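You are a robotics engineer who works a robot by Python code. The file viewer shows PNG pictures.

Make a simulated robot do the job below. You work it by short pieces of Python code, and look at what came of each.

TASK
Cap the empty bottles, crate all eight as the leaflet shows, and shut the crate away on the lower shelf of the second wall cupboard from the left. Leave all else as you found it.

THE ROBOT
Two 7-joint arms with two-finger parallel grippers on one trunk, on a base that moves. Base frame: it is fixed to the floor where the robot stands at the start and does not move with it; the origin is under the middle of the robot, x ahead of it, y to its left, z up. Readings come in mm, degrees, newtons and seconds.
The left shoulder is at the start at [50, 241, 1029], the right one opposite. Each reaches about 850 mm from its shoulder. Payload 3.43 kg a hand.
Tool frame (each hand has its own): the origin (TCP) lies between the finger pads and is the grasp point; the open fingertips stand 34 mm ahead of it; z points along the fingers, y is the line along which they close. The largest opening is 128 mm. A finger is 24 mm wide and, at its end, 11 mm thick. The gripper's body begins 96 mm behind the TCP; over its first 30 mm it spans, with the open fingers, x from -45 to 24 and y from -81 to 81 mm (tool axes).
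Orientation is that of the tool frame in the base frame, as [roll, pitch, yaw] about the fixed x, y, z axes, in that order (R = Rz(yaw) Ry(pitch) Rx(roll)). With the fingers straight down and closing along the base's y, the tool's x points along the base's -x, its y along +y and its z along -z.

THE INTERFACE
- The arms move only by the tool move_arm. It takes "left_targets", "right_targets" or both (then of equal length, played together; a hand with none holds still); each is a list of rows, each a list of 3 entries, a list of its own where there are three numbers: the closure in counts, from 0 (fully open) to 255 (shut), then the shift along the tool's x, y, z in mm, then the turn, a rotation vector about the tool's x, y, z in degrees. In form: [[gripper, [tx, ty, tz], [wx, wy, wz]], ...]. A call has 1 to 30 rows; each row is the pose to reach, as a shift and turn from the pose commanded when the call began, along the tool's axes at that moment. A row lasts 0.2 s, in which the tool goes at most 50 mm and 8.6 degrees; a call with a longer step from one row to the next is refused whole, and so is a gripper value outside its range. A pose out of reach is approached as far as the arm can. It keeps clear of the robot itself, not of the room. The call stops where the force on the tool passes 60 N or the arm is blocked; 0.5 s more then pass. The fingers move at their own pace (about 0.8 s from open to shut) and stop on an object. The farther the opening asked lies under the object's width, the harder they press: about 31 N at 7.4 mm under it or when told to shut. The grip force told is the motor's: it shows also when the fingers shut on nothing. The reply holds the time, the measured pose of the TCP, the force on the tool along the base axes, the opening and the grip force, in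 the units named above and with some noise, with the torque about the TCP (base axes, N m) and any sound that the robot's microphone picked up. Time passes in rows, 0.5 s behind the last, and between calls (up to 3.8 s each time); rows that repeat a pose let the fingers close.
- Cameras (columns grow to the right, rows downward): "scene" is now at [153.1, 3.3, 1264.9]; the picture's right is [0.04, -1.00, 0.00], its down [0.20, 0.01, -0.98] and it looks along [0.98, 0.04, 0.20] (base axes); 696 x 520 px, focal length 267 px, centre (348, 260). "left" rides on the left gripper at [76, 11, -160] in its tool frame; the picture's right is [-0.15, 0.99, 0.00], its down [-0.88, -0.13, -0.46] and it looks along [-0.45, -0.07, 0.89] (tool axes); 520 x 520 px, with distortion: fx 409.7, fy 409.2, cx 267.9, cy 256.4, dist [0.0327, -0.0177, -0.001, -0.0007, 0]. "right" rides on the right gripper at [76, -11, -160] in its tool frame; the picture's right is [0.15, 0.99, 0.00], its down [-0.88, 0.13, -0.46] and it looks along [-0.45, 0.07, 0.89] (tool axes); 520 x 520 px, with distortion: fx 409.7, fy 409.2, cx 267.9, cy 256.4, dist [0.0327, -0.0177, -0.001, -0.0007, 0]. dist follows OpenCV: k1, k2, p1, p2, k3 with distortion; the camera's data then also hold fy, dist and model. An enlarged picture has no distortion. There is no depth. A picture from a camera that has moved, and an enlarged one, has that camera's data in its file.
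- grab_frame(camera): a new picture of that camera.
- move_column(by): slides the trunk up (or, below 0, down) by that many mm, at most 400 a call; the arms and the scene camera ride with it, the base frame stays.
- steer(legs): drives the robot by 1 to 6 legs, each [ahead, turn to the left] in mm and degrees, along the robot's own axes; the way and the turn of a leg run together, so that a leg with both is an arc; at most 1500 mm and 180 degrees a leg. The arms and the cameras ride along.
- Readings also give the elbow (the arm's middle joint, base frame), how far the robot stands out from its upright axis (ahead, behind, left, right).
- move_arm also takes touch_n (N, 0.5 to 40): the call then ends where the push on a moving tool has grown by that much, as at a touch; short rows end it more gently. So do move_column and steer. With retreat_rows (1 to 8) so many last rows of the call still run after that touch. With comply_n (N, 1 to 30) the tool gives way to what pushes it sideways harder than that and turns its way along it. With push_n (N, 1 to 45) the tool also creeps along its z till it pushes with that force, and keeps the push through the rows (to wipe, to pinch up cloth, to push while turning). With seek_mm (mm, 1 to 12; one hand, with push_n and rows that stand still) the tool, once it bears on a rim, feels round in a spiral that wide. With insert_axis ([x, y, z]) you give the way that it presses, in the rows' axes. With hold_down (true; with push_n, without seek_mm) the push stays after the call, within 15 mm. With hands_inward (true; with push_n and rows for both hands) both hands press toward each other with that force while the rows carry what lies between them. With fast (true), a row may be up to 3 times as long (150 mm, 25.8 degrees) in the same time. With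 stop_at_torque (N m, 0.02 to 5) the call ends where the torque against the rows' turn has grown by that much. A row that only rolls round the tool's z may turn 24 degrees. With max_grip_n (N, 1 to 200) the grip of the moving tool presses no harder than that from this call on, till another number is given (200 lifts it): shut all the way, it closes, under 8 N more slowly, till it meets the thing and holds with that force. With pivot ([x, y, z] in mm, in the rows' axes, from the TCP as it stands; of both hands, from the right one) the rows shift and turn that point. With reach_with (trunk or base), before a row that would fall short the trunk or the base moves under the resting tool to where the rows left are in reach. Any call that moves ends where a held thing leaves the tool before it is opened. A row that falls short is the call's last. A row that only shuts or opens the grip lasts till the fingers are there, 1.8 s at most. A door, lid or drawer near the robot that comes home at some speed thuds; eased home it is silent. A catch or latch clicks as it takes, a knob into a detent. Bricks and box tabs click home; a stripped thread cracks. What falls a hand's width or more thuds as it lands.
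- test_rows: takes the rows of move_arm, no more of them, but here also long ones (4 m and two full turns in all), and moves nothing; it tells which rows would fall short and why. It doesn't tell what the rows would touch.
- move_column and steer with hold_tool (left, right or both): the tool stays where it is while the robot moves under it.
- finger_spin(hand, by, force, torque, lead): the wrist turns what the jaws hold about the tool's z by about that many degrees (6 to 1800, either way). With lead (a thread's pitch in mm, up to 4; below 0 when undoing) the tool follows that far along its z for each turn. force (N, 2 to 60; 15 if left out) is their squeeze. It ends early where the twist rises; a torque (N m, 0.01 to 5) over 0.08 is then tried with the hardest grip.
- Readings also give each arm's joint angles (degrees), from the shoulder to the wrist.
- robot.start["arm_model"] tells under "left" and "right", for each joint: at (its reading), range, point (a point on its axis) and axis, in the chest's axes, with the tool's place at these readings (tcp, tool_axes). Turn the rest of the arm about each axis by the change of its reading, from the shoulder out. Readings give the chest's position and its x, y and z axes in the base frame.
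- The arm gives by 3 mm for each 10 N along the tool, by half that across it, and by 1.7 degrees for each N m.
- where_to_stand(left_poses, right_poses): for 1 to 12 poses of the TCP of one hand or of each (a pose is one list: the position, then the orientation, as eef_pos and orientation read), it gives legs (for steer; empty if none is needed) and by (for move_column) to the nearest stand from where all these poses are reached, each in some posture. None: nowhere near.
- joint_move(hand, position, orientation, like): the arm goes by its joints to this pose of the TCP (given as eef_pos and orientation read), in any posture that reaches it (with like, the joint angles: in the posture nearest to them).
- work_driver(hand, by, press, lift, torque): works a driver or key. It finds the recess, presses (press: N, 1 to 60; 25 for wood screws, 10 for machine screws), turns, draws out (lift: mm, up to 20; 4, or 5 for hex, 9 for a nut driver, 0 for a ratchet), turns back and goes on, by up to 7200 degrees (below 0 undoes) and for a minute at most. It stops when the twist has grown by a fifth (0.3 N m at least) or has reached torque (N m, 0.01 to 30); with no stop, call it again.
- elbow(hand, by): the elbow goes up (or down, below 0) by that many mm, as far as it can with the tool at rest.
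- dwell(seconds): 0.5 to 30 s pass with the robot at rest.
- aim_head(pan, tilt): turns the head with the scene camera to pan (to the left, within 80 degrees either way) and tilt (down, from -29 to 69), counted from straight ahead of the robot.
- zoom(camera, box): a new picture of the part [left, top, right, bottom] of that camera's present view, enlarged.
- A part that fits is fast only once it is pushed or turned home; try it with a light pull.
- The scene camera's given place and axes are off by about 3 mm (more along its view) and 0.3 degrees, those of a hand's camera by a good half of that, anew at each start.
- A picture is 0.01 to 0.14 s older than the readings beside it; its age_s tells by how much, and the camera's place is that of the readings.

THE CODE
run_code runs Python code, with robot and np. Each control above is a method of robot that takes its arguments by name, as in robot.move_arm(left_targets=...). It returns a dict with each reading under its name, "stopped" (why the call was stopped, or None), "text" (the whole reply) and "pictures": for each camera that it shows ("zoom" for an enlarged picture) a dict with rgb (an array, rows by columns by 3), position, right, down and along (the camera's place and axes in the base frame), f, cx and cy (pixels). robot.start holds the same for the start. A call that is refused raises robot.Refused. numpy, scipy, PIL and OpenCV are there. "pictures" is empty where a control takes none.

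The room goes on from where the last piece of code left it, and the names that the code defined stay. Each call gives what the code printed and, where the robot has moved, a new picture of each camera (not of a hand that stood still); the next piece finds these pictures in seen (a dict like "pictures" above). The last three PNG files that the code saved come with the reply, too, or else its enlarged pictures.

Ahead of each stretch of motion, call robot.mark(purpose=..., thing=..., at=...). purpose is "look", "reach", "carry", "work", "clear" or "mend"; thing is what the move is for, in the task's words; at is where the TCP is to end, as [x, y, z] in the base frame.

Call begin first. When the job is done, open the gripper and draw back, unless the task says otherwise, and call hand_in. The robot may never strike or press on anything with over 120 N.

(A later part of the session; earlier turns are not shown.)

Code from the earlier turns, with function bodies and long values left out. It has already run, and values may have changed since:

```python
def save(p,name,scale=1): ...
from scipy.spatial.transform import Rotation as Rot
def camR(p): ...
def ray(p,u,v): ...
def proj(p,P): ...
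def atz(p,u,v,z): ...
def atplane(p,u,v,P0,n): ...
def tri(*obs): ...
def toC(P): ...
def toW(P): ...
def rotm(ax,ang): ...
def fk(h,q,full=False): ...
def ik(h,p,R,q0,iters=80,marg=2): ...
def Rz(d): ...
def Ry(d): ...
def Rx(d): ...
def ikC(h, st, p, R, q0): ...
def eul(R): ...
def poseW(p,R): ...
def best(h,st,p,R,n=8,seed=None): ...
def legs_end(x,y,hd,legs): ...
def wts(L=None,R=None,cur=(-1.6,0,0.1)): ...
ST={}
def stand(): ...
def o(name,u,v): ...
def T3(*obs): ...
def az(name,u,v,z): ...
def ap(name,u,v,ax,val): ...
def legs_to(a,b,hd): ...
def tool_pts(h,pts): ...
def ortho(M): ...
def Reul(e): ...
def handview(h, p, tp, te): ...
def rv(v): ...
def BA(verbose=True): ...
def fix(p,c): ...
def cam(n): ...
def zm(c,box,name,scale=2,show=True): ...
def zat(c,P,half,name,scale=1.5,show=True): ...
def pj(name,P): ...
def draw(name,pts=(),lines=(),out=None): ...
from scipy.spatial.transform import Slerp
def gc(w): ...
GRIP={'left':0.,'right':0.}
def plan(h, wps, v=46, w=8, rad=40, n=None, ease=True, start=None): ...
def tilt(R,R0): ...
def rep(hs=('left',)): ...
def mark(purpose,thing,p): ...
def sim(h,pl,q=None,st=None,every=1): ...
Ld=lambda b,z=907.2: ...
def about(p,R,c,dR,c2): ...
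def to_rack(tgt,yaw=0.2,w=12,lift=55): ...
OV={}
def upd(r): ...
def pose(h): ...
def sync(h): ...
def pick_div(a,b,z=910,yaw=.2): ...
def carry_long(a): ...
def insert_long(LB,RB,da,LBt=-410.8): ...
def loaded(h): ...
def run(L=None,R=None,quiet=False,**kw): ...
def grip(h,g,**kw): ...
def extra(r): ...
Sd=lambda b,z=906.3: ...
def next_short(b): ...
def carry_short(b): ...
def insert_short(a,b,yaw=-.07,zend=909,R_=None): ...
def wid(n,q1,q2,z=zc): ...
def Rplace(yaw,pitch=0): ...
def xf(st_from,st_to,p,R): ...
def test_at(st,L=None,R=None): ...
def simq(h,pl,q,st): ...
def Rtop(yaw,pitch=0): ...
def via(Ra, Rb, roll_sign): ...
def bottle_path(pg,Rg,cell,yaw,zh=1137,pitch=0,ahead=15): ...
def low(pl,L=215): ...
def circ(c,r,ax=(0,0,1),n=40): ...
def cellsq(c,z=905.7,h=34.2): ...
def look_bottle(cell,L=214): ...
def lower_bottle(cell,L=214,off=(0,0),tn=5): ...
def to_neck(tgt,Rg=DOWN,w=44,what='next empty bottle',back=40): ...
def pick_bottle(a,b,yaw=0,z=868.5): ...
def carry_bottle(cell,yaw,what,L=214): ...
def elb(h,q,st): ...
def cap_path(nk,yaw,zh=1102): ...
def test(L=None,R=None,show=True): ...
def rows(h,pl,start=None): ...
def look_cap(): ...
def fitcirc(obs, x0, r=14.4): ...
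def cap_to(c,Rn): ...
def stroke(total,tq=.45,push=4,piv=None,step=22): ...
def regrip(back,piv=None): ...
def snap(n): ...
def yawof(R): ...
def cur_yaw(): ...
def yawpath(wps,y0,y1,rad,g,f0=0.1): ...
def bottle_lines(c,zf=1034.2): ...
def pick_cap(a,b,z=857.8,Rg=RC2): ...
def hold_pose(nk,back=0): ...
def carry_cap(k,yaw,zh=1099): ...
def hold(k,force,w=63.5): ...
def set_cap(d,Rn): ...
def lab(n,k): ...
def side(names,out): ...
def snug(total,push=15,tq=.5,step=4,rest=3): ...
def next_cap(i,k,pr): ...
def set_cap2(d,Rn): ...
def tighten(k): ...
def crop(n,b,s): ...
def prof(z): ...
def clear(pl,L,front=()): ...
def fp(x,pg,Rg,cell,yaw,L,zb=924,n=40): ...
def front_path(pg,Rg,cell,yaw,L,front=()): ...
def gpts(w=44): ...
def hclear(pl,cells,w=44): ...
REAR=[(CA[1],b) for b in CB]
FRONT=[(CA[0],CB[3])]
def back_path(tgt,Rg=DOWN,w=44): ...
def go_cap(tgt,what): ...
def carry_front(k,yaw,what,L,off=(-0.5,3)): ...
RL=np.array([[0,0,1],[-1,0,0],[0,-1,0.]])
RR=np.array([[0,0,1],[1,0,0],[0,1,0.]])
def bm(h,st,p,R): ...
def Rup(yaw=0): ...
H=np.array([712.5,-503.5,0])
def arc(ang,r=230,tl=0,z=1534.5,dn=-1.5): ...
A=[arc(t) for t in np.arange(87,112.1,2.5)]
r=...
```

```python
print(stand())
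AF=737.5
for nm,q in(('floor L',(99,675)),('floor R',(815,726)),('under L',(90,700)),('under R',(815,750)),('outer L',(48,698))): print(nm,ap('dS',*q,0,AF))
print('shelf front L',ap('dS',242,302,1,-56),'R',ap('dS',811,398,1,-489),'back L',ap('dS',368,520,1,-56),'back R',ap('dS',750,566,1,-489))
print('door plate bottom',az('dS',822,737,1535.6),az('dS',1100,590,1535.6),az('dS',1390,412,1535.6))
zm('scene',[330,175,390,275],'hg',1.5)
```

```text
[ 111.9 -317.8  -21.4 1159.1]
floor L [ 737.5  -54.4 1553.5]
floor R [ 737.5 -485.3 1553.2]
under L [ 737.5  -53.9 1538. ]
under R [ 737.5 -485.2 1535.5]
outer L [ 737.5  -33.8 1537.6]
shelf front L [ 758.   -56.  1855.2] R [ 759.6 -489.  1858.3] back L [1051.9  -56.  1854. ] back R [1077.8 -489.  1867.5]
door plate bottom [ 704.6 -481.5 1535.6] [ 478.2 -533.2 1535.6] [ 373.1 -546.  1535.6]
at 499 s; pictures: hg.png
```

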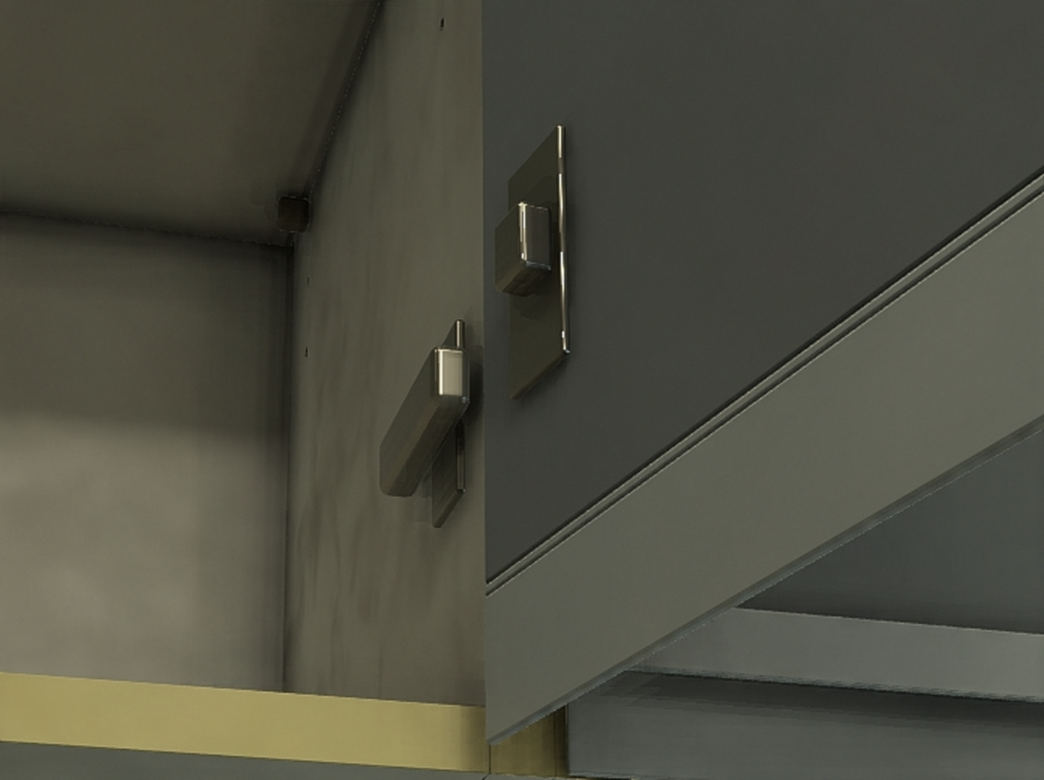

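```python
print('hinge',ap('hg',436,372,0,742),ap('hg',466,372,0,742),ap('hg',496,250,0,697))
OV.clear();sync('left');sync('right');p,R=pose('left');pr,Rr=pose('right');print(pr)
BL,BR,ZL=-390.5,-749.5,864.5
g=gc(10);gw=gc(26)
sl=Slerp([0,1],Rot.from_matrix([R,RL]));S=lambda t:sl(t).as_matrix()
preL=np.array([505,BL+20,ZL+8]);preR=np.array([505,BR-20,ZL+8])
plL=plan('left',[(p+[0,1,-48],R,g),([540,-400,1330],S(.3),g),([560,-340,1080],S(.85),gw),([515,-352,925],RL,gw),(preL,RL,gw)],rad=[20,100,100,25])
plR=plan('right',[([420,-800,915],Slerp([0,1],Rot.from_matrix([Rr,RR]))(.85).as_matrix(),gw),(preR,RR,gw)],rad=50)
plR=[(pr,Rr,GRIP['right'])]*(len(plL)-len(plR))+plR
print(len(plL),hclear(plL,REAR+FRONT,26),hclear(plR,REAR+FRONT,26));test(plL,plR)
qL=sim('left',plL,every=3);qR=sim('right',plR,every=4)
```

```text
hinge [ 742.  -477.3 1645.8] [ 742.  -485.5 1646.8] [ 697.  -481.7 1658.2]
[ 263.2 -831.3  964.8]
21 [162, 122, 93, 71, 60, 63, 38, 21, 20, 15, 18, 30, 39, 48, 62, 73, 73, 68, 64, 53, 46] [252, 252, 252, 252, 252, 252, 252, 252, 244, 227, 211, 195, 179, 164, 149, 135, 121, 109, 82, 54, 45]
left hand would fall short: row 19, 20, 21 (row 19: the arm would meet the robot's body; short by 11.0 mm and 1.0 degrees; no clear posture reaches the last pose from here; it does with the base -100.0 mm ahead and 0.0 to the left; it does with the tool turned by [5.0, -14.0, 0.0] degrees about the base axes; with reach_with the robot looks for a place from which the rows are in reach)
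right hand would fall short: row 15, 16, 17, 18, 19, 20, 21 (row 15: joint 3, 7 at its end (1 is at the shoulder); short by 13.0 mm and 5.0 degrees; another posture of the arm reaches the last pose; with reach_with the robot looks for a place from which the rows are in reach)
0 [ 486.6 -548.4 1511.3] [  89.3   -6.4  -66.4   73.3   82.1   68.1 -111.3] 0.0 [ 512.2 -272.3 1163.5]
3 [ 512.9 -475.1 1409. ] [  73.9   -0.4  -67.9   88.3   79.6   82.4 -105.8] 0.0 [ 517.9 -240.3 1080.3]
6 [ 538.1 -404.7 1311.4] [ 59.7   3.6 -68.1 100.5  80.   95.4 -94.9] 0.0 [ 499.9 -209.7 1008.7]
9 [ 547.7 -376.8 1233.1] [ 49.1   2.5 -68.4 108.1  83.8 104.3 -82.5] 0.0 [ 467.8 -203.6  961.5]
12 [ 553.8 -357.4 1150.4] [ 38.3   4.5 -69.3 117.3  91.2 109.2 -66.6] 0.0 [ 433.  -178.5  919.9]
15 [ 550.2 -345.7 1064. ] [ 27.1  10.7 -70.9 126.1 100.7 109.  -46.5] 0.0 [ 396.7 -128.8  887.8]
18 [ 518.1 -351.8  935. ] [ 14.9  18.1 -78.  121.2 104.2 104.8 -17.1] 0.0 [350.7 -68.9 869.6]
20 [ 505.  -370.5  872.5] [ 12.3  15.5 -80.4 109.  103.5 103.2  -5.7] 0.0 [333.1 -76.8 862.8]
0 [ 263.2 -831.3  964.8] [  43.5  108.7 -100.   103.9   36.6   69.  -152. ] 0.0 [ -93.  -818.8 1215.2]
4 [ 263.2 -831.3  964.8] [  43.5  108.7 -100.   103.9   36.6   69.  -152. ] 0.0 [ -93.  -818.8 1215.2]
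8 [ 271.2 -829.7  962.3] [  44.4  108.5  -99.9  105.    37.1   66.4 -156.1] 0.0 [ -93.2 -819.  1213.5]
12 [ 335.  -816.9  942. ] [ 105.   115.2 -138.8  112.9   14.5   36.5 -170. ] 0.0 [-138.3 -786.1 1113.5]
16 [ 398.6 -803.8  921.2] [ 120.3  116.7 -145.   122.   -15.1   12.6 -170. ] 40.2 [-128.6 -785.6 1079.9]
20 [ 505.  -769.5  872.5] [  81.5   60.  -140.9  104.2  -72.6  -62.6 -115. ] 0.0 [ 125.6 -863.7 1119.3]
at 499 s; pictures: scene
```

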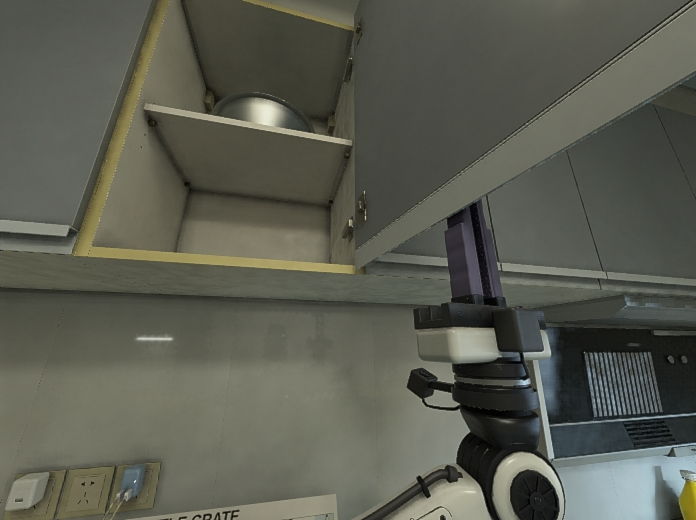

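```python
def hands(c,yaw,ga=-34):
    # c: crate centre (a,b) and ledge height z
    Y=Rz(yaw);c=np.array(c,float);return (c+Y@[ga,179.5,0],Y@RL,255),(c+Y@[ga,-179.5,0],Y@RR,255)
def seg(h,a,b,n):
    sl=Slerp([0,1],Rot.from_matrix([a[1],b[1]]));return [(a[0]+(b[0]-a[0])*t,sl(t).as_matrix(),255) for t in np.linspace(0,1,n+1)[1:]]
S0=stand()
def rel(st,x): return (*xf(np.array(st,float),S0,x[0],x[1]),x[2])
def chain(zc,a0=9,b0=-278):
    A=[a0,b0,-21.4,zc];B=[a0,b0,0,1229];K=[]
    K.append((rel(A,(preL,RL,0)),rel(A,(preR,RR,0))))
    for st,c,y in((A,[582,-570,864.5],0),(A,[575,-565,925],0),(B,[a0+610,-266,925+1229-zc],-4),(B,[a0+590,-266,max(1300,935+1229-zc)],-4),(B,[a0+590,-266,1606],-4),([a0+120,b0,0,1229],[790,-266,1606],-4)):
        l,r_=hands(c,y);K.append((rel(st,l),rel(st,r_)))
    return K
for zc in (1159,1050,950,870):
    K=chain(zc);print('---',zc)
    for i,h,seeds in((0,'left',[[14,4,-74,97,105,83,-7],[14,4,-74,97,-75,-83,170]]),(1,'right',[[53,76,-109,109,106,59,57],[53,76,-109,109,-74,-59,-123],[-19,24,15,116,73,-15,45]])):
        for s in seeds:
            q,e=ikC(h,S0,K[0][i][0],K[0][i][1],np.array(s,float));out=f'{h} {q.round().astype(int).tolist()} e{e:.0f}'
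            path=sum([seg(h,K[j][i],K[j+1][i],10) for j in range(len(K)-1)],[]);Q,E=simq(h,path,q,S0)
            print(out,'->',Q[-1].round().astype(int).tolist(),'E',round(E,1),'max step',np.abs(np.diff(Q,axis=0)).max().round(),'J5',Q[:,4].min().round(),Q[:,4].max().round(),'J7',Q[:,6].min().round(),Q[:,6].max().round(),'elb',elb(h,Q[-1],np.array([129,-278,0,1229.])).round())
```

```text
--- 1159
left [16, 10, -64, 97, 109, 86, -5] e0 -> [104, -18, 21, 72, 162, 81, -104] E 32.5 max step 69.0 J5 109.0 162.0 J7 -105.0 0.0 elb [ 462. -126. 1319.]
left [-3, -4, -42, 98, -90, -63, 170] e2 -> [105, 12, -25, 72, 21, -80, 108] E 5.9 max step 7.0 J5 -90.0 23.0 J7 108.0 170.0 elb [ 468.   21. 1326.]
right [62, 54, -104, 83, 98, 40, 73] e0 -> [101, -14, 1, 75, 162, 87, -87] E 0.2 max step 21.0 J5 98.0 162.0 J7 -89.0 73.0 elb [ 470. -444. 1308.]
right [62, 54, -104, 83, -82, -40, -107] e0 -> [168, 13, -145, 84, 62, -36, -170] E 49.0 max step 9.0 J5 -82.0 62.0 J7 -170.0 -107.0 elb [ 258. -578. 1523.]
right [10, 22, -3, 83, 106, -22, 7] e0 -> [102, -17, 5, 75, -22, -85, 90] E 0.2 max step 22.0 J5 -26.0 105.0 J7 3.0 90.0 elb [ 466. -429. 1308.]
--- 1050
left [20, 8, -60, 113, 113, 89, -25] e0 -> [104, -18, 21, 72, 162, 81, -104] E 34.6 max step 47.0 J5 114.0 162.0 J7 -105.0 -8.0 elb [ 462. -126. 1319.]
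left [19, 7, -59, 113, -67, -89, 155] e0 -> [107, 16, -32, 72, 27, -78, 113] E 0.1 max step 7.0 J5 -67.0 29.0 J7 113.0 158.0 elb [ 460.   41. 1335.]
right [71, 64, -98, 98, 112, 28, 58] e0 -> [101, -14, 1, 75, 162, 87, -87] E 0.1 max step 13.0 J5 113.0 162.0 J7 -89.0 58.0 elb [ 470. -444. 1308.]
right [71, 64, -98, 98, -68, -28, -122] e0 -> [168, 13, -145, 84, 62, -36, -170] E 49.0 max step 9.0 J5 -67.0 62.0 J7 -170.0 -122.0 elb [ 258. -578. 1523.]
right [14, 24, 1, 98, 68, -29, 51] e0 -> [102, -17, 5, 75, -22, -85, 90] E 0.2 max step 11.0 J5 -26.0 67.0 J7 50.0 90.0 elb [ 466. -429. 1308.]
--- 950
left [27, 0, -54, 122, 117, 93, -44] e0 -> [104, -18, 21, 72, 162, 81, -104] E 42.0 max step 45.0 J5 118.0 162.0 J7 -105.0 -15.0 elb [ 462. -126. 1319.]
left [26, 0, -54, 121, -63, -93, 136] e0 -> [104, 10, -20, 72, 18, -81, 105] E 0.2 max step 7.0 J5 -63.0 19.0 J7 105.0 141.0 elb [ 472.    8. 1321.]
right [83, 70, -95, 106, 140, 19, 36] e0 -> [101, -14, 1, 75, 162, 87, -87] E 39.0 max step 75.0 J5 140.0 162.0 J7 -89.0 44.0 elb [ 470. -444. 1308.]
right [83, 70, -95, 106, -40, -19, -144] e0 -> [168, 13, -145, 84, 62, -36, -170] E 49.0 max step 9.0 J5 -40.0 62.0 J7 -170.0 -145.0 elb [ 258. -578. 1523.]
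right [23, 21, 6, 106, 53, -45, 67] e0 -> [102, -17, 5, 75, -22, -85, 90] E 0.1 max step 7.0 J5 -26.0 53.0 J7 67.0 94.0 elb [ 466. -429. 1308.]
--- 870
left [35, -8, -49, 124, 120, 97, -58] e0 -> [104, -18, 21, 72, 162, 81, -104] E 23.9 max step 28.0 J5 120.0 162.0 J7 -105.0 -53.0 elb [ 462. -126. 1319.]
left [35, -9, -49, 124, -60, -97, 122] e0 -> [102, 2, -8, 72, 7, -83, 97] E 0.1 max step 7.0 J5 -60.0 8.0 J7 97.0 127.0 elb [ 478.  -31. 1313.]
right [110, 70, -114, 108, 162, 17, 24] e0 -> [102, -17, 5, 75, 158, 85, -90] E 48.8 max step 142.0 J5 154.0 162.0 J7 -99.0 47.0 elb [ 466. -429. 1308.]
right [100, 71, -101, 108, -8, -16, -170] e0 -> [168, 13, -145, 84, 62, -36, -170] E 49.0 max step 9.0 J5 -10.0 62.0 J7 -170.0 -165.0 elb [ 258. -578. 1523.]
right [34, 22, 6, 108, 48, -55, 76] e0 -> [102, -9, -5, 75, -12, -88, 98] E 0.1 max step 7.0 J5 -20.0 48.0 J7 76.0 106.0 elb [ 474. -468. 1310.]
at 499 s; pictures: none, as the robot has not moved
```

```python
RLo=RR.copy()
def hands(c,yaw,ga=-34):
    Y=Rz(yaw);c=np.array(c,float);return (c+Y@[ga,179.5,0],Y@RLo,255),(c+Y@[ga,-179.5,0],Y@RR,255)
SA=np.array([9,-278,-21.4,1000.])
preL=np.array([490,BL+12,ZL+6]);preR=np.array([490,BR-12,ZL+6])
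qL1,e1=ikC('left',SA,preL,RLo,np.array([23,3,-56,118,-65,-91,-35.]));qR1,e2=ikC('right',SA,preR,RR,np.array([18,22,3,102,60,-37,59.]));print(qL1,e1,qR1,e2)
print(elb('left',qL1,SA),elb('right',qR1,SA))
def fkC(h,q,st): p,R=fk(h,q);B=Rz(st[2]);return B@p+[st[0],st[1],st[3]],B@R
qL0=np.array([86,-6,-66,76,81,69,-111.]);qR0=np.array(ST['right_joint angles'])
for h,a,b in(('left',qL0,qL1),('right',qR0,qR1)):
    for t in np.linspace(0,1,11):
        q=a+(b-a)*t;p,R=fkC(h,q,SA);G=p+gpts(26)@R.T;ov=G[G[:,0]>455]
        print(h,round(t,1),p,R[:,2].round(2).tolist(),hclear([(p,R,0)],REAR+FRONT,26),'low over counter',ov[:,2].min().round() if len(ov) else None,elb(h,q,SA))
```

```text
[ 21.5   2.3 -59.  117.4 -67.5 -92.  -34.7] 0.002348392386644087 [ 14.3  22.1   5.6 106.8  57.9 -37.1  61.4] 0.0036326336065089565
[ 256.7 -121.4  715. ] [   8.3 -664.2  727.5]
left 0.0 [ 385.6 -502.8 1334.3] [0.03, 0.02, 1.0] [101] low over counter 1146.0 [ 410.2 -230.6  986.7]
left 0.1 [ 336.9 -554.9 1291.2] [-0.16, -0.22, 0.96] [95] low over counter 1128.0 [ 409.4 -225.4  952.5]
left 0.2 [ 300.8 -602.9 1231.1] [-0.28, -0.46, 0.84] [93] low over counter None [ 404.9 -218.7  918.8]
left 0.3 [ 284.7 -643.5 1161.6] [-0.31, -0.67, 0.67] [97] low over counter None [ 396.9 -210.7  885.9]
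left 0.4 [ 292.1 -672.3 1091. ] [-0.23, -0.84, 0.49] [89] low over counter None [ 385.4 -201.3  854.4]
left 0.5 [ 321.5 -683.9 1027.1] [-0.05, -0.95, 0.32] [90] low over counter None [ 370.7 -190.7  824.6]
left 0.6 [ 366.9 -672.9  974.6] [0.21, -0.96, 0.19] [83] low over counter None [ 352.9 -178.8  797. ]
left 0.7 [ 418.3 -635.2  935.3] [0.49, -0.87, 0.11] [64] low over counter None [ 332.4 -165.8  771.9]
left 0.8 [ 463.5 -570.1  907.6] [0.75, -0.66, 0.06] [20] low over counter 881.0 [ 309.2 -151.8  749.7]
left 0.9 [ 490.6 -481.6  887.6] [0.93, -0.36, 0.03] [-6] low over counter 861.0 [ 283.9 -136.9  730.6]
left 1.0 [ 490.  -378.5  870.5] [1.0, -0.0, -0.0] [41] low over counter 847.0 [ 256.7 -121.4  715. ]
right 0.0 [ 159.2 -792.1  806.8] [0.93, 0.37, -0.01] [335] low over counter None [-196.5 -778.4 1056.9]
right 0.1 [ 235.3 -778.9  799.1] [0.92, 0.39, -0.01] [259] low over counter None [-166.3 -799.8 1026.9]
right 0.2 [ 306.  -758.2  801.5] [0.92, 0.39, 0.02] [187] low over counter None [-136.4 -813.5  993.4]
right 0.3 [ 368.2 -735.2  813.5] [0.93, 0.37, 0.05] [120] low over counter None [-107.9 -819.1  957.4]
right 0.4 [ 419.9 -714.9  832.9] [0.94, 0.33, 0.09] [63] low over counter 812.0 [ -81.6 -816.9  920. ]
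right 0.5 [ 460.  -701.8  856.1] [0.95, 0.28, 0.12] [19] low over counter 829.0 [ -58.2 -807.2  882.4]
right 0.6 [ 488.2 -698.6  878.3] [0.97, 0.21, 0.13] [-8] low over counter 851.0 [ -38.  -790.3  845.7]
right 0.7 [ 504.8 -705.6  894.6] [0.98, 0.14, 0.13] [-22] low over counter 869.0 [ -21.3 -766.9  810.8]
right 0.8 [ 510.3 -721.1  900.4] [0.99, 0.08, 0.1] [-20] low over counter 865.0 [  -8.1 -737.6  778.9]
right 0.9 [ 505.2 -741.4  892.8] [1.0, 0.03, 0.06] [6] low over counter 852.0 [   1.7 -703.1  750.8]
right 1.0 [ 490.  -761.5  870.5] [1.0, -0.0, -0.0] [40] low over counter 847.0 [   8.3 -664.2  727.5]
at 499 s; pictures: none, as the robot has not moved
```

```python
wL=(np.array([425,-420,895.]),Rz(-28)@RLo);wR=(np.array([395,-775,870.]),Rz(4)@RR)
qL1,e1=ikC('left',SA,*wL,qL1);qR1,e2=ikC('right',SA,*wR,qR1);print(qL1,e1,qR1,e2)
for h,a,b in(('left',qL0,qL1),('right',qR0,qR1)):
    out=[]
    for t in np.linspace(0,1,21):
        q=a+(b-a)*t;p,R=fkC(h,q,SA);G=p+gpts(26)@R.T;lowp=G[G[:,2]<915]
        out.append((hclear([(p,R,0)],REAR+FRONT,26)[0],round(lowp[:,0].max()) if len(lowp) else None))
    print(h,out)
for h,w,pre,q in(('left',wL,(preL,RLo),qL1),('right',wR,(preR,RR),qR1)):
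    sim(h,plan(h,[pre],start=w),q,SA,every=2)
```

```text
[ 20.   11.  -63.6 135.1 -50.4 -79.3 -41.2] 0.022809194703927872 [ -2.7  32.1  18.  116.2  81.  -37.6  52. ] 0.03293681740251956
left [(101, None), (98, None), (96, None), (96, None), (99, None), (104, None), (109, None), (109, None), (111, 327), (115, 351), (117, 341), (119, 352), (123, 343), (124, 347), (123, 352), (126, 357), (120, 394), (101, 416), (80, 435), (65, 450), (60, 461)]
right [(335, 200), (298, 239), (262, 275), (227, 310), (193, 342), (162, 371), (134, 397), (108, 420), (85, 439), (66, 455), (50, 470), (38, 482), (31, 490), (27, 494), (27, 495), (30, 492), (38, 486), (50, 477), (66, 465), (87, 449), (110, 430)]
0 [ 433.1 -414.8  891.9] [ 19.7   9.9 -63.3 133.4 -53.1 -80.9 -40.6] 0.0 [261.3 -79.6 712.6]
2 [ 465.6 -394.1  879.7] [ 19.7   5.2 -61.  125.  -62.5 -86.9 -37.6] 0.0 [ 253.4 -103.1  711.1]
4 [ 490.  -378.5  870.5] [ 20.8   1.8 -58.4 117.4 -68.  -91.2 -35. ] 0.0 [ 252.6 -122.2  713.5]
0 [ 410.8 -772.8  870.1] [  0.1  31.6  15.  115.1  76.9 -36.5  54.6] 0.0 [ -74.8 -683.6  738.9]
2 [ 474.2 -763.8  870.4] [ 11.4  26.7   5.3 108.8  61.2 -34.8  62.8] 0.0 [ -14.7 -679.2  733.4]
3 [ 490.  -761.5  870.5] [ 14.1  24.8   3.6 106.8  57.8 -34.7  63.9] 0.0 [   1.5 -674.9  732.4]
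at 499 s; pictures: none, as the robot has not moved
```

```python
for tg,sd in(([345,-790,860],[5,35,5,120,70,-35,50]),([330,-820,860],[10,45,-5,115,70,-35,50]),([350,-800,900],[10,45,-5,115,70,-35,50])):
    wR=(np.array(tg,float),Rz(4)@RR);qR1,e2=ikC('right',SA,*wR,np.array(sd,float));print(qR1,e2,elb('right',qR1,SA))
    out=[]
    for t in np.linspace(0,1,11):
        q=qR0+(qR1-qR0)*t;p,R=fkC('right',q,SA);G=p+gpts(64)@R.T;out.append(round(G[:,0].max()))
    print(out);sim('right',plan('right',[(preR,RR)],start=wR),qR1,SA,every=5)
```

```text
[-15.5  37.2  25.6 118.1  97.1 -33.9  41.8] 0.07494118475690952 [-147.1 -684.4  762.2]
[207, 280, 343, 392, 428, 456, 470, 469, 454, 424, 380]
0 [ 363.1 -786.4  861.3] [-12.5  38.7  21.3 117.4  92.7 -30.9  45.8] 0.0 [-136.2 -694.4  764.2]
4 [ 490.  -761.5  870.5] [ 14.   32.   -1.9 106.8  56.6 -28.5  71.6] 0.0 [ -14.8 -703.5  749.4]
[-19.2  42.8  28.4 113.5 110.6 -32.6  32.6] 0.0013660733564788523 [-164.1 -702.9  785.5]
[207, 278, 338, 387, 422, 447, 460, 457, 441, 410, 365]
0 [ 350.  -812.7  861.3] [-16.7  45.2  23.3 113.8 107.2 -27.8  36.2] 0.0 [-155.4 -714.9  790.9]
4 [ 490.  -761.5  870.5] [ 14.5  37.8  -6.8 106.8  53.8 -23.5  79.4] 0.0 [ -25.7 -725.6  766.5]
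[-15.8  47.3  26.1 118.9  98.2 -29.1  50. ] 0.18773931327792392 [-153.3 -724.5  799. ]
[207, 276, 335, 383, 418, 445, 460, 461, 449, 423, 385]
0 [ 367.5 -795.2  896.3] [-13.   49.2  20.7 118.1  93.9 -25.2  53.9] 0.0 [-143.9 -734.3  803.8]
4 [ 490.  -761.5  870.5] [ 14.5  37.5  -6.5 106.8  54.  -23.8  78.9] 0.0 [ -25.1 -724.3  765.4]
at 499 s; pictures: none, as the robot has not moved
```

```python
p,R=sync('left');mark('clear','cupboard door',p+[0,3,-65])
r=run(plan('left',[(p+[0,3.5,-8],R),(p+[0,3.5,-65],R)],v=25,rad=3,ease=False))
OV.clear();mark('reach','crate handles',[548,BL,ZL])
r=upd(robot.steer(legs=[[-110,0]]));extra(r);rep(('left','right'));print(stand())
```

```text
left [ 486.4 -546.9 1467.8] z [0.004, -0.001, 1.0] x [0.979, 0.206, -0.003] w 10.4 gf 0.0 F [ 0.4 -0.4  0.8] T [0.05, 0.0, -0.03] q [84.9, -4.4, -69.3, 77.2, 80.1, 70.8, -112.4] elb [ 518.9 -264.  1139.5]
left [ 384.3 -508.4 1468.8] z [0.004, -0.001, 1.0] x [0.979, 0.206, -0.003] w 10.4 gf 0.1 F [0.1 0.2 0.6] T [0.03, -0.01, -0.02] q [84.9, -4.6, -69.3, 77.1, 80.0, 70.8, -112.3] elb [ 414.8 -226.9 1138.2]
right [ 162.8 -794.   964.4] z [0.927, 0.375, -0.012] x [0.012, 0.004, 1.0] w 64.7 gf 0.2 F [ 0.8 -0.5 -0.3] T [0.03, -0.01, -0.02] q [43.6, 108.8, -100.1, 103.9, 36.7, 69.1, -151.9] elb [-192.2 -781.3 1217. ]
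[  11.4 -278.2  -21.4 1158.8]
at 502 s; pictures: scene, right, left
```

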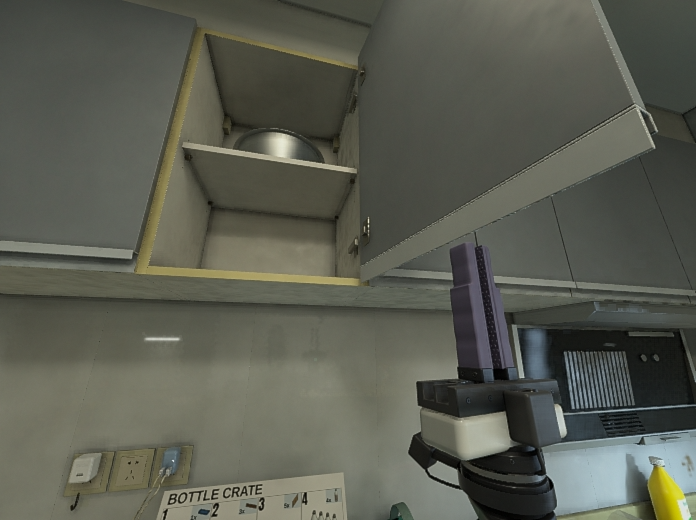

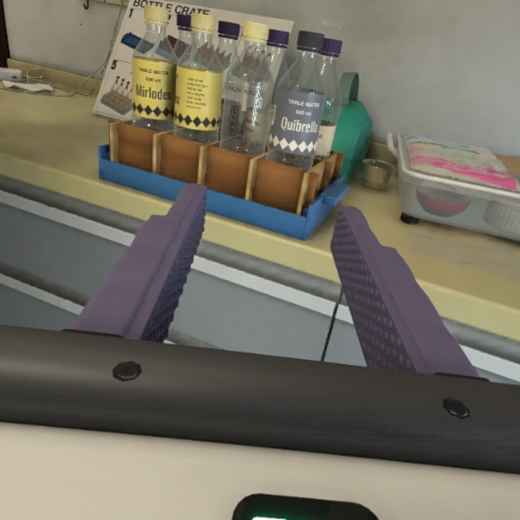

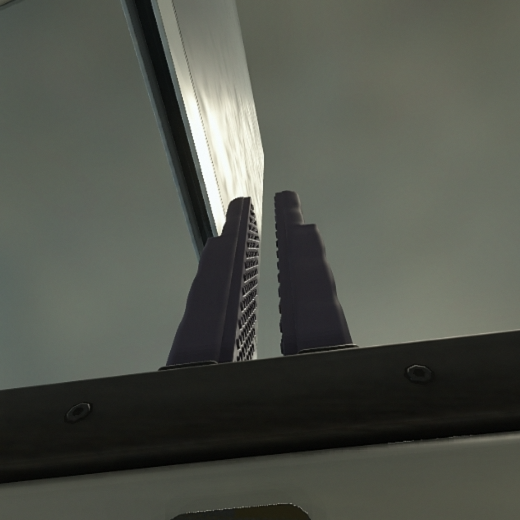

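```python
zm('scene',[110,100,400,320],'dT',2)
print('free corner',toC(atz(cam('scene'),653,148,1535.6)))
SA=stand();SA2=SA.copy();SA2[3]=1000;dz=SA[3]-1000
wL=(np.array([425,-420,895.]),Rz(-28)@RLo);wR=(np.array([365,-790,885.]),Rz(4)@RR)
qL1,e1=ikC('left',SA2,*wL,np.array([20,11,-63,135,-50,-79,-41.]));qR1,e2=ikC('right',SA2,*wR,np.array([-8,38,20,118,88,-33,50.]));print(qL1,e1,qR1,e2)
def jm(h,p,R,q):
    w=poseW(np.array(p,float),R);r=upd(robot.joint_move(hand=h,position=[float(x) for x in w[:3]],orientation=[float(x) for x in w[3:]],like=[float(x) for x in q]));OV.pop(h,None);extra(r);rep((h,));return r
r=jm('left',wL[0]+[0,0,dz],wL[1],qL1)
if not r['stopped']: r=jm('right',wR[0]+[0,0,dz],wR[1],qR1)
print(stand())
```

```text
free corner [ 255.6 -566.1 1535.6]
[ 19.7  10.8 -63.8 135.3 -50.8 -79.5 -41.4] 0.06451453194095051 [-10.   39.1  23.6 118.5  90.1 -34.7  50.9] 0.0065686955666813245
left [ 425.4 -418.8 1054.3] z [0.881, -0.473, 0.002] x [0.473, 0.881, -0.003] w 10.4 gf 0.0 F [ 0.7 -0.4 -0.2] T [0.01, -0.01, 0.01] q [61.1, 19.3, -94.5, 135.4, -32.6, -107.7, -9.9] elb [ 418.   -92.1 1009.3]
right [ 363.6 -789.4 1043.8] z [0.998, 0.07, 0.002] x [-0.07, 0.998, 0.0] w 64.7 gf 0.2 F [-0.5 -0.3  0.5] T [-0.0, -0.04, 0.02] q [-46.4, 78.9, 29.0, 118.7, 65.2, 12.0, 99.0] elb [-162.  -796.6 1107.8]
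[  12.4 -278.7  -21.4 1157.8]
at 512 s; pictures: scene, right, left, dT.png
```

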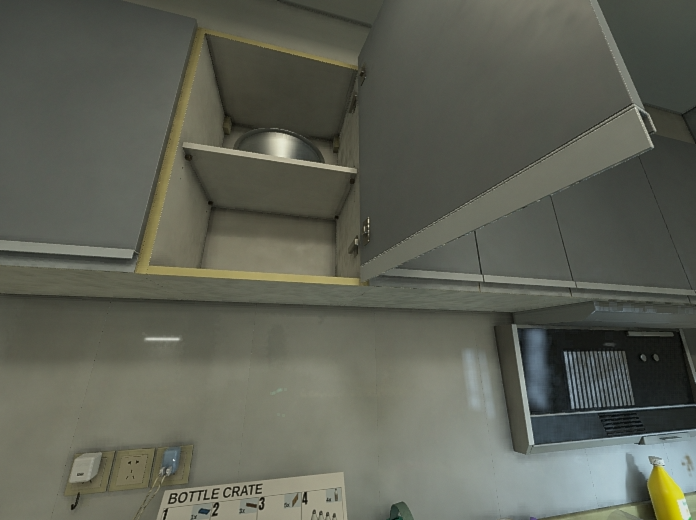

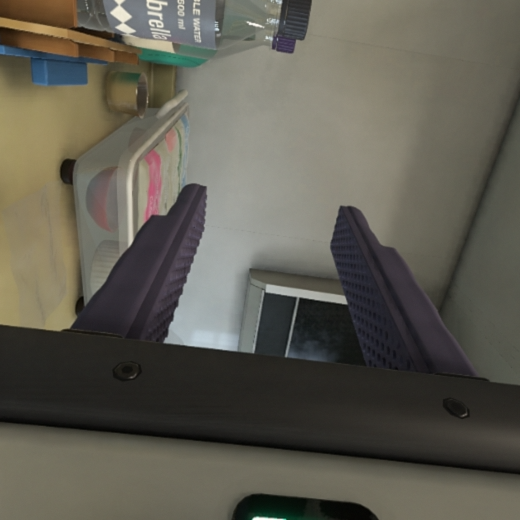

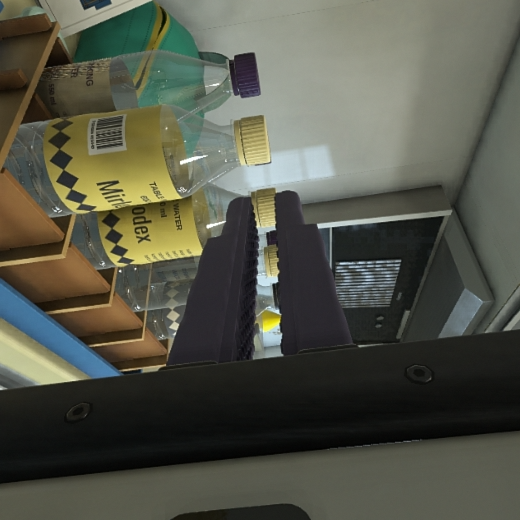

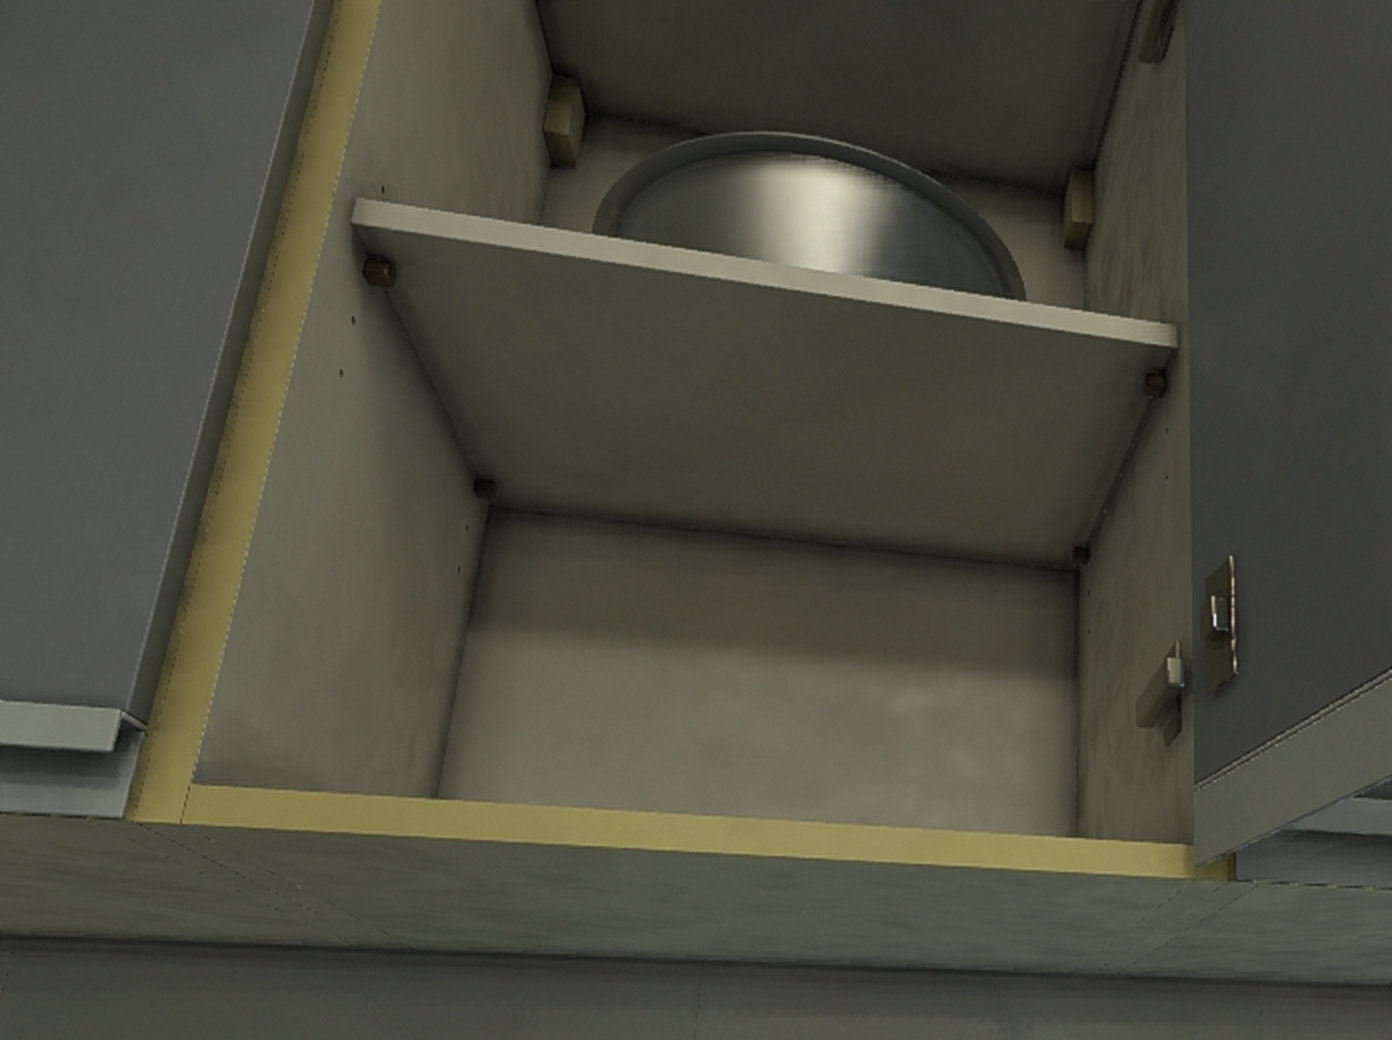

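```python
r=upd(robot.elbow(hand='left',by=-125));extra(r);rep(('left',))
r=upd(robot.elbow(hand='right',by=-170));extra(r);rep(('right',))
r=upd(robot.aim_head(pan=0,tilt=22));extra(r);print(stand())
zm('scene',[0,0,696,520],'cb',1.5)
```

```text
left [ 425.6 -419.  1054.7] z [0.881, -0.473, -0.003] x [0.473, 0.881, -0.003] w 10.4 gf 0.0 F [-0.4  0.3  0.8] T [0.01, -0.01, 0.01] q [27.6, 14.2, -69.1, 135.5, -48.0, -86.0, -35.9] elb [303.1 -68.6 890.3]
  >> right hand out of reach, approached as far as the arm can: row 1
right [ 363.7 -789.2 1043.6] z [0.998, 0.07, 0.003] x [-0.07, 0.998, -0.003] w 64.7 gf 0.1 F [ 0.3  0.5 -0.6] T [-0.01, 0.0, -0.01] q [-31.5, 70.4, 20.3, 118.7, 8.8, 5.6, 150.2] elb [-170.4 -782.1 1066.6]
[  11.1 -278.4  -21.4 1157.7]
at 516 s; pictures: scene, cb.png
```

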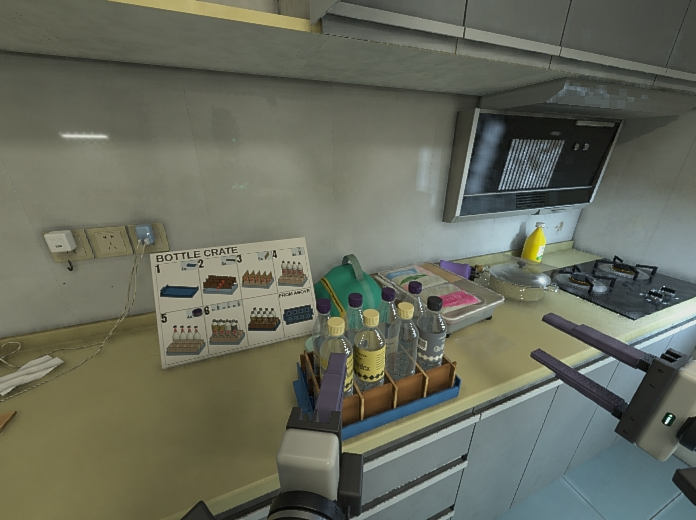

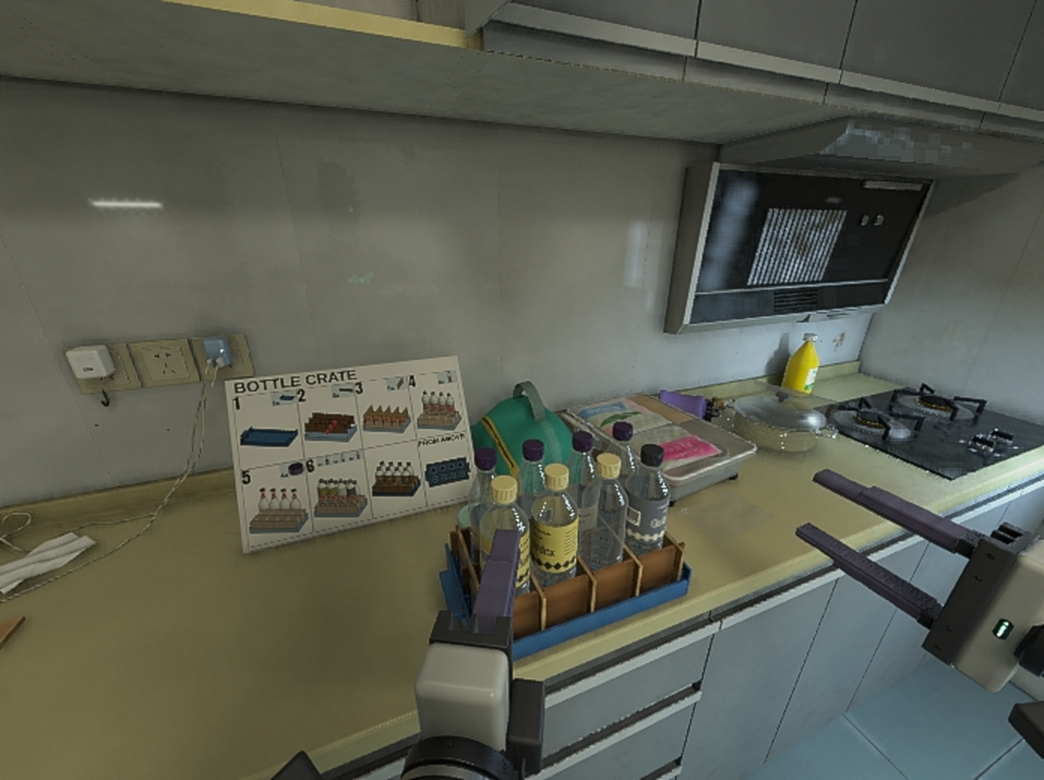

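```python
OV.clear();sync('left');sync('right');S0=stand();print(S0)
def chain(zc):
    a0,b0=S0[:2];A=[a0,b0,S0[2],zc];B=[a0,b0,0,1229];K=[(pose('left')+(255,),pose('right')+(255,))]
    K.append((rel(A,(preL,RLo,0)),rel(A,(preR,RR,0))))
    for st,c,y in((A,[582,-570,864.5],0),(A,[575,-565,925],0),(B,[a0+610,-266,925+1229-zc],-4),(B,[a0+590,-266,max(1300,935+1229-zc)],-4),(B,[a0+590,-266,1606],-4),([a0+120,b0,0,1229],[790,-266,1606],-4)):
        l,r_=hands(c,y);K.append((rel(st,l),rel(st,r_)))
    return K
K=chain(1000)
for i,h in enumerate(('left','right')):
    q=np.array(ST[h+'_joint angles'])
    for j in range(len(K)-1):
        Q,E=simq(h,seg(h,K[j][i],K[j+1][i],12),q,S0);q=Q[-1];print(h,j,q,round(E,1),elb(h,q,S0)-[0,0,S0[3]])
ns=[5,2,2,6,4,6,3]
test(*[sum([seg(h,K[j][i],K[j+1][i],ns[j]) for j in range(len(K)-1)],[]) for i,h in enumerate(('left','right'))])
```

```text
[  11.1 -278.4  -21.4 1157.7]
left 0 [ 27.9   5.8 -64.5 117.7 -63.  -99.2 -31.6] 0.2 [ 292.8 -115.7 -270.1]
left 1 [ 31.7   6.9 -59.  109.7 -56.7 -92.2 -27.3] 0.1 [ 312.7 -116.1 -258.2]
left 2 [ 36.4   4.1 -56.1 115.4 -53.9 -96.5 -37.2] 0.0 [ 327.5 -137.4 -243.3]
left 3 [ 31.2  39.5 -36.8 125.7 -14.  -57.8 -32.8] 0.0 [ 346.    51.3 -202.7]
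left 4 [ 54.7  37.5 -32.3 130.1   9.2 -78.  -44. ] 0.0 [ 412.3   16.8 -132.2]
left 5 [107.2  19.7 -29.7  86.3  28.8 -90.5 -63.5] 0.0 [438.  -84.8 104.1]
left 6 [107.3  16.5 -31.6  72.1  26.8 -78.4 -67.3] 0.1 [ 436.1 -102.4  105.7]
right 0 [ 23.3  57.4 -29.3 107.2   7.1 -11.1 143.3] 0.0 [ -44.1 -790.5 -154.2]
right 1 [ 35.4  48.8 -38.8  97.3   7.5 -12.  139.9] 0.1 [  14.5 -780.5 -165. ]
right 2 [ 43.9  54.3 -43.  103.3  14.9 -18.5 140.5] 0.1 [  14.5 -800.6 -128. ]
right 3 [ 30.5  27.1 -41.3 128.1 -27.4 -72.7 143.4] 0.0 [  67.6 -698.8 -235.2]
right 4 [ 53.   19.4 -33.8 132.3  -9.8 -94.  127.6] 0.0 [ 165.4 -697.  -165. ]
right 5 [ 105.4    4.6  -22.3   88.     6.3 -102.   111.7] 0.0 [ 236.6 -644.5   99.9]
right 6 [104.9   3.7 -23.2  75.2   5.4 -89.  111.4] 0.1 [ 239.5 -640.1   97.5]
every row is in reach
at 516 s; pictures: scene
```

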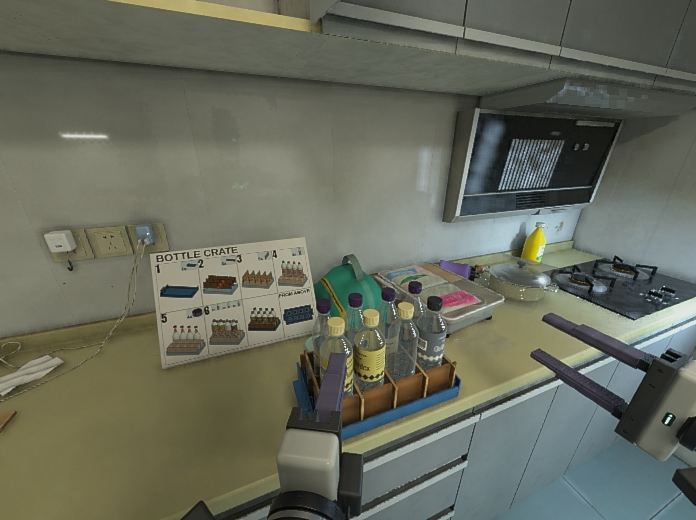

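```python
OV.clear();r=upd(robot.move_column(by=-158));extra(r);print(stand())
sync('left');sync('right');gw=gc(26)
preL=np.array([485,BL+10,ZL+4]);preR=np.array([485,BR-10,ZL+4])
p,R=pose('left')
plL=plan('left',[([440,-385,878],Rz(-8)@RLo,gw),(preL,RLo,gw)],rad=25,v=30,n=7);plR=plan('right',[(preR,RR,gw)],n=7)
if test(plL,plR):
    r=run(plL,plR);print(sync('left')[0],sync('right')[0])
    def look_handles(half=95):
        for h,b0,b1 in(('left',-386,-405),('right',-755,-735)):
            zat(h,[550,(b0+b1)/2,864.5],half,'h'+h,1.7,show=False)
            draw('h'+h,[],[[[542,b0,859],[542,b1,859],[542,b1,870],[542,b0,870],[542,b0,859],[622,b0,859],[622,b0,870],[542,b0,870]]])
    look_handles()
```

```text
[  11.  -278.9  -21.4 1000.2]
every row is in reach
left [ 485.  -379.7  867.7] z [1.0, 0.005, 0.002] x [-0.005, 1.0, 0.003] w 25.9 gf 0.0 F [-0.  -0.4 -0.3] T [-0.02, -0.02, 0.03] q [25.6, 4.4, -63.7, 117.3, -65.5, -97.8, -32.5] elb [ 277.4 -118.2  724.4]
right [ 486.3 -759.2  867.7] z [1.0, -0.003, -0.002] x [0.003, 1.0, 0.002] w 28.3 gf 0.0 F [0.  0.1 0.3] T [0.01, 0.04, 0.04] q [21.0, 57.1, -27.4, 108.3, 6.7, -11.5, 142.9] elb [ -47.3 -785.9  842.8]
[ 484.9 -379.6  867.6] [ 486.3 -759.6  867.4]
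at 521 s; pictures: scene, right, left, hleft.png, hright.png
```

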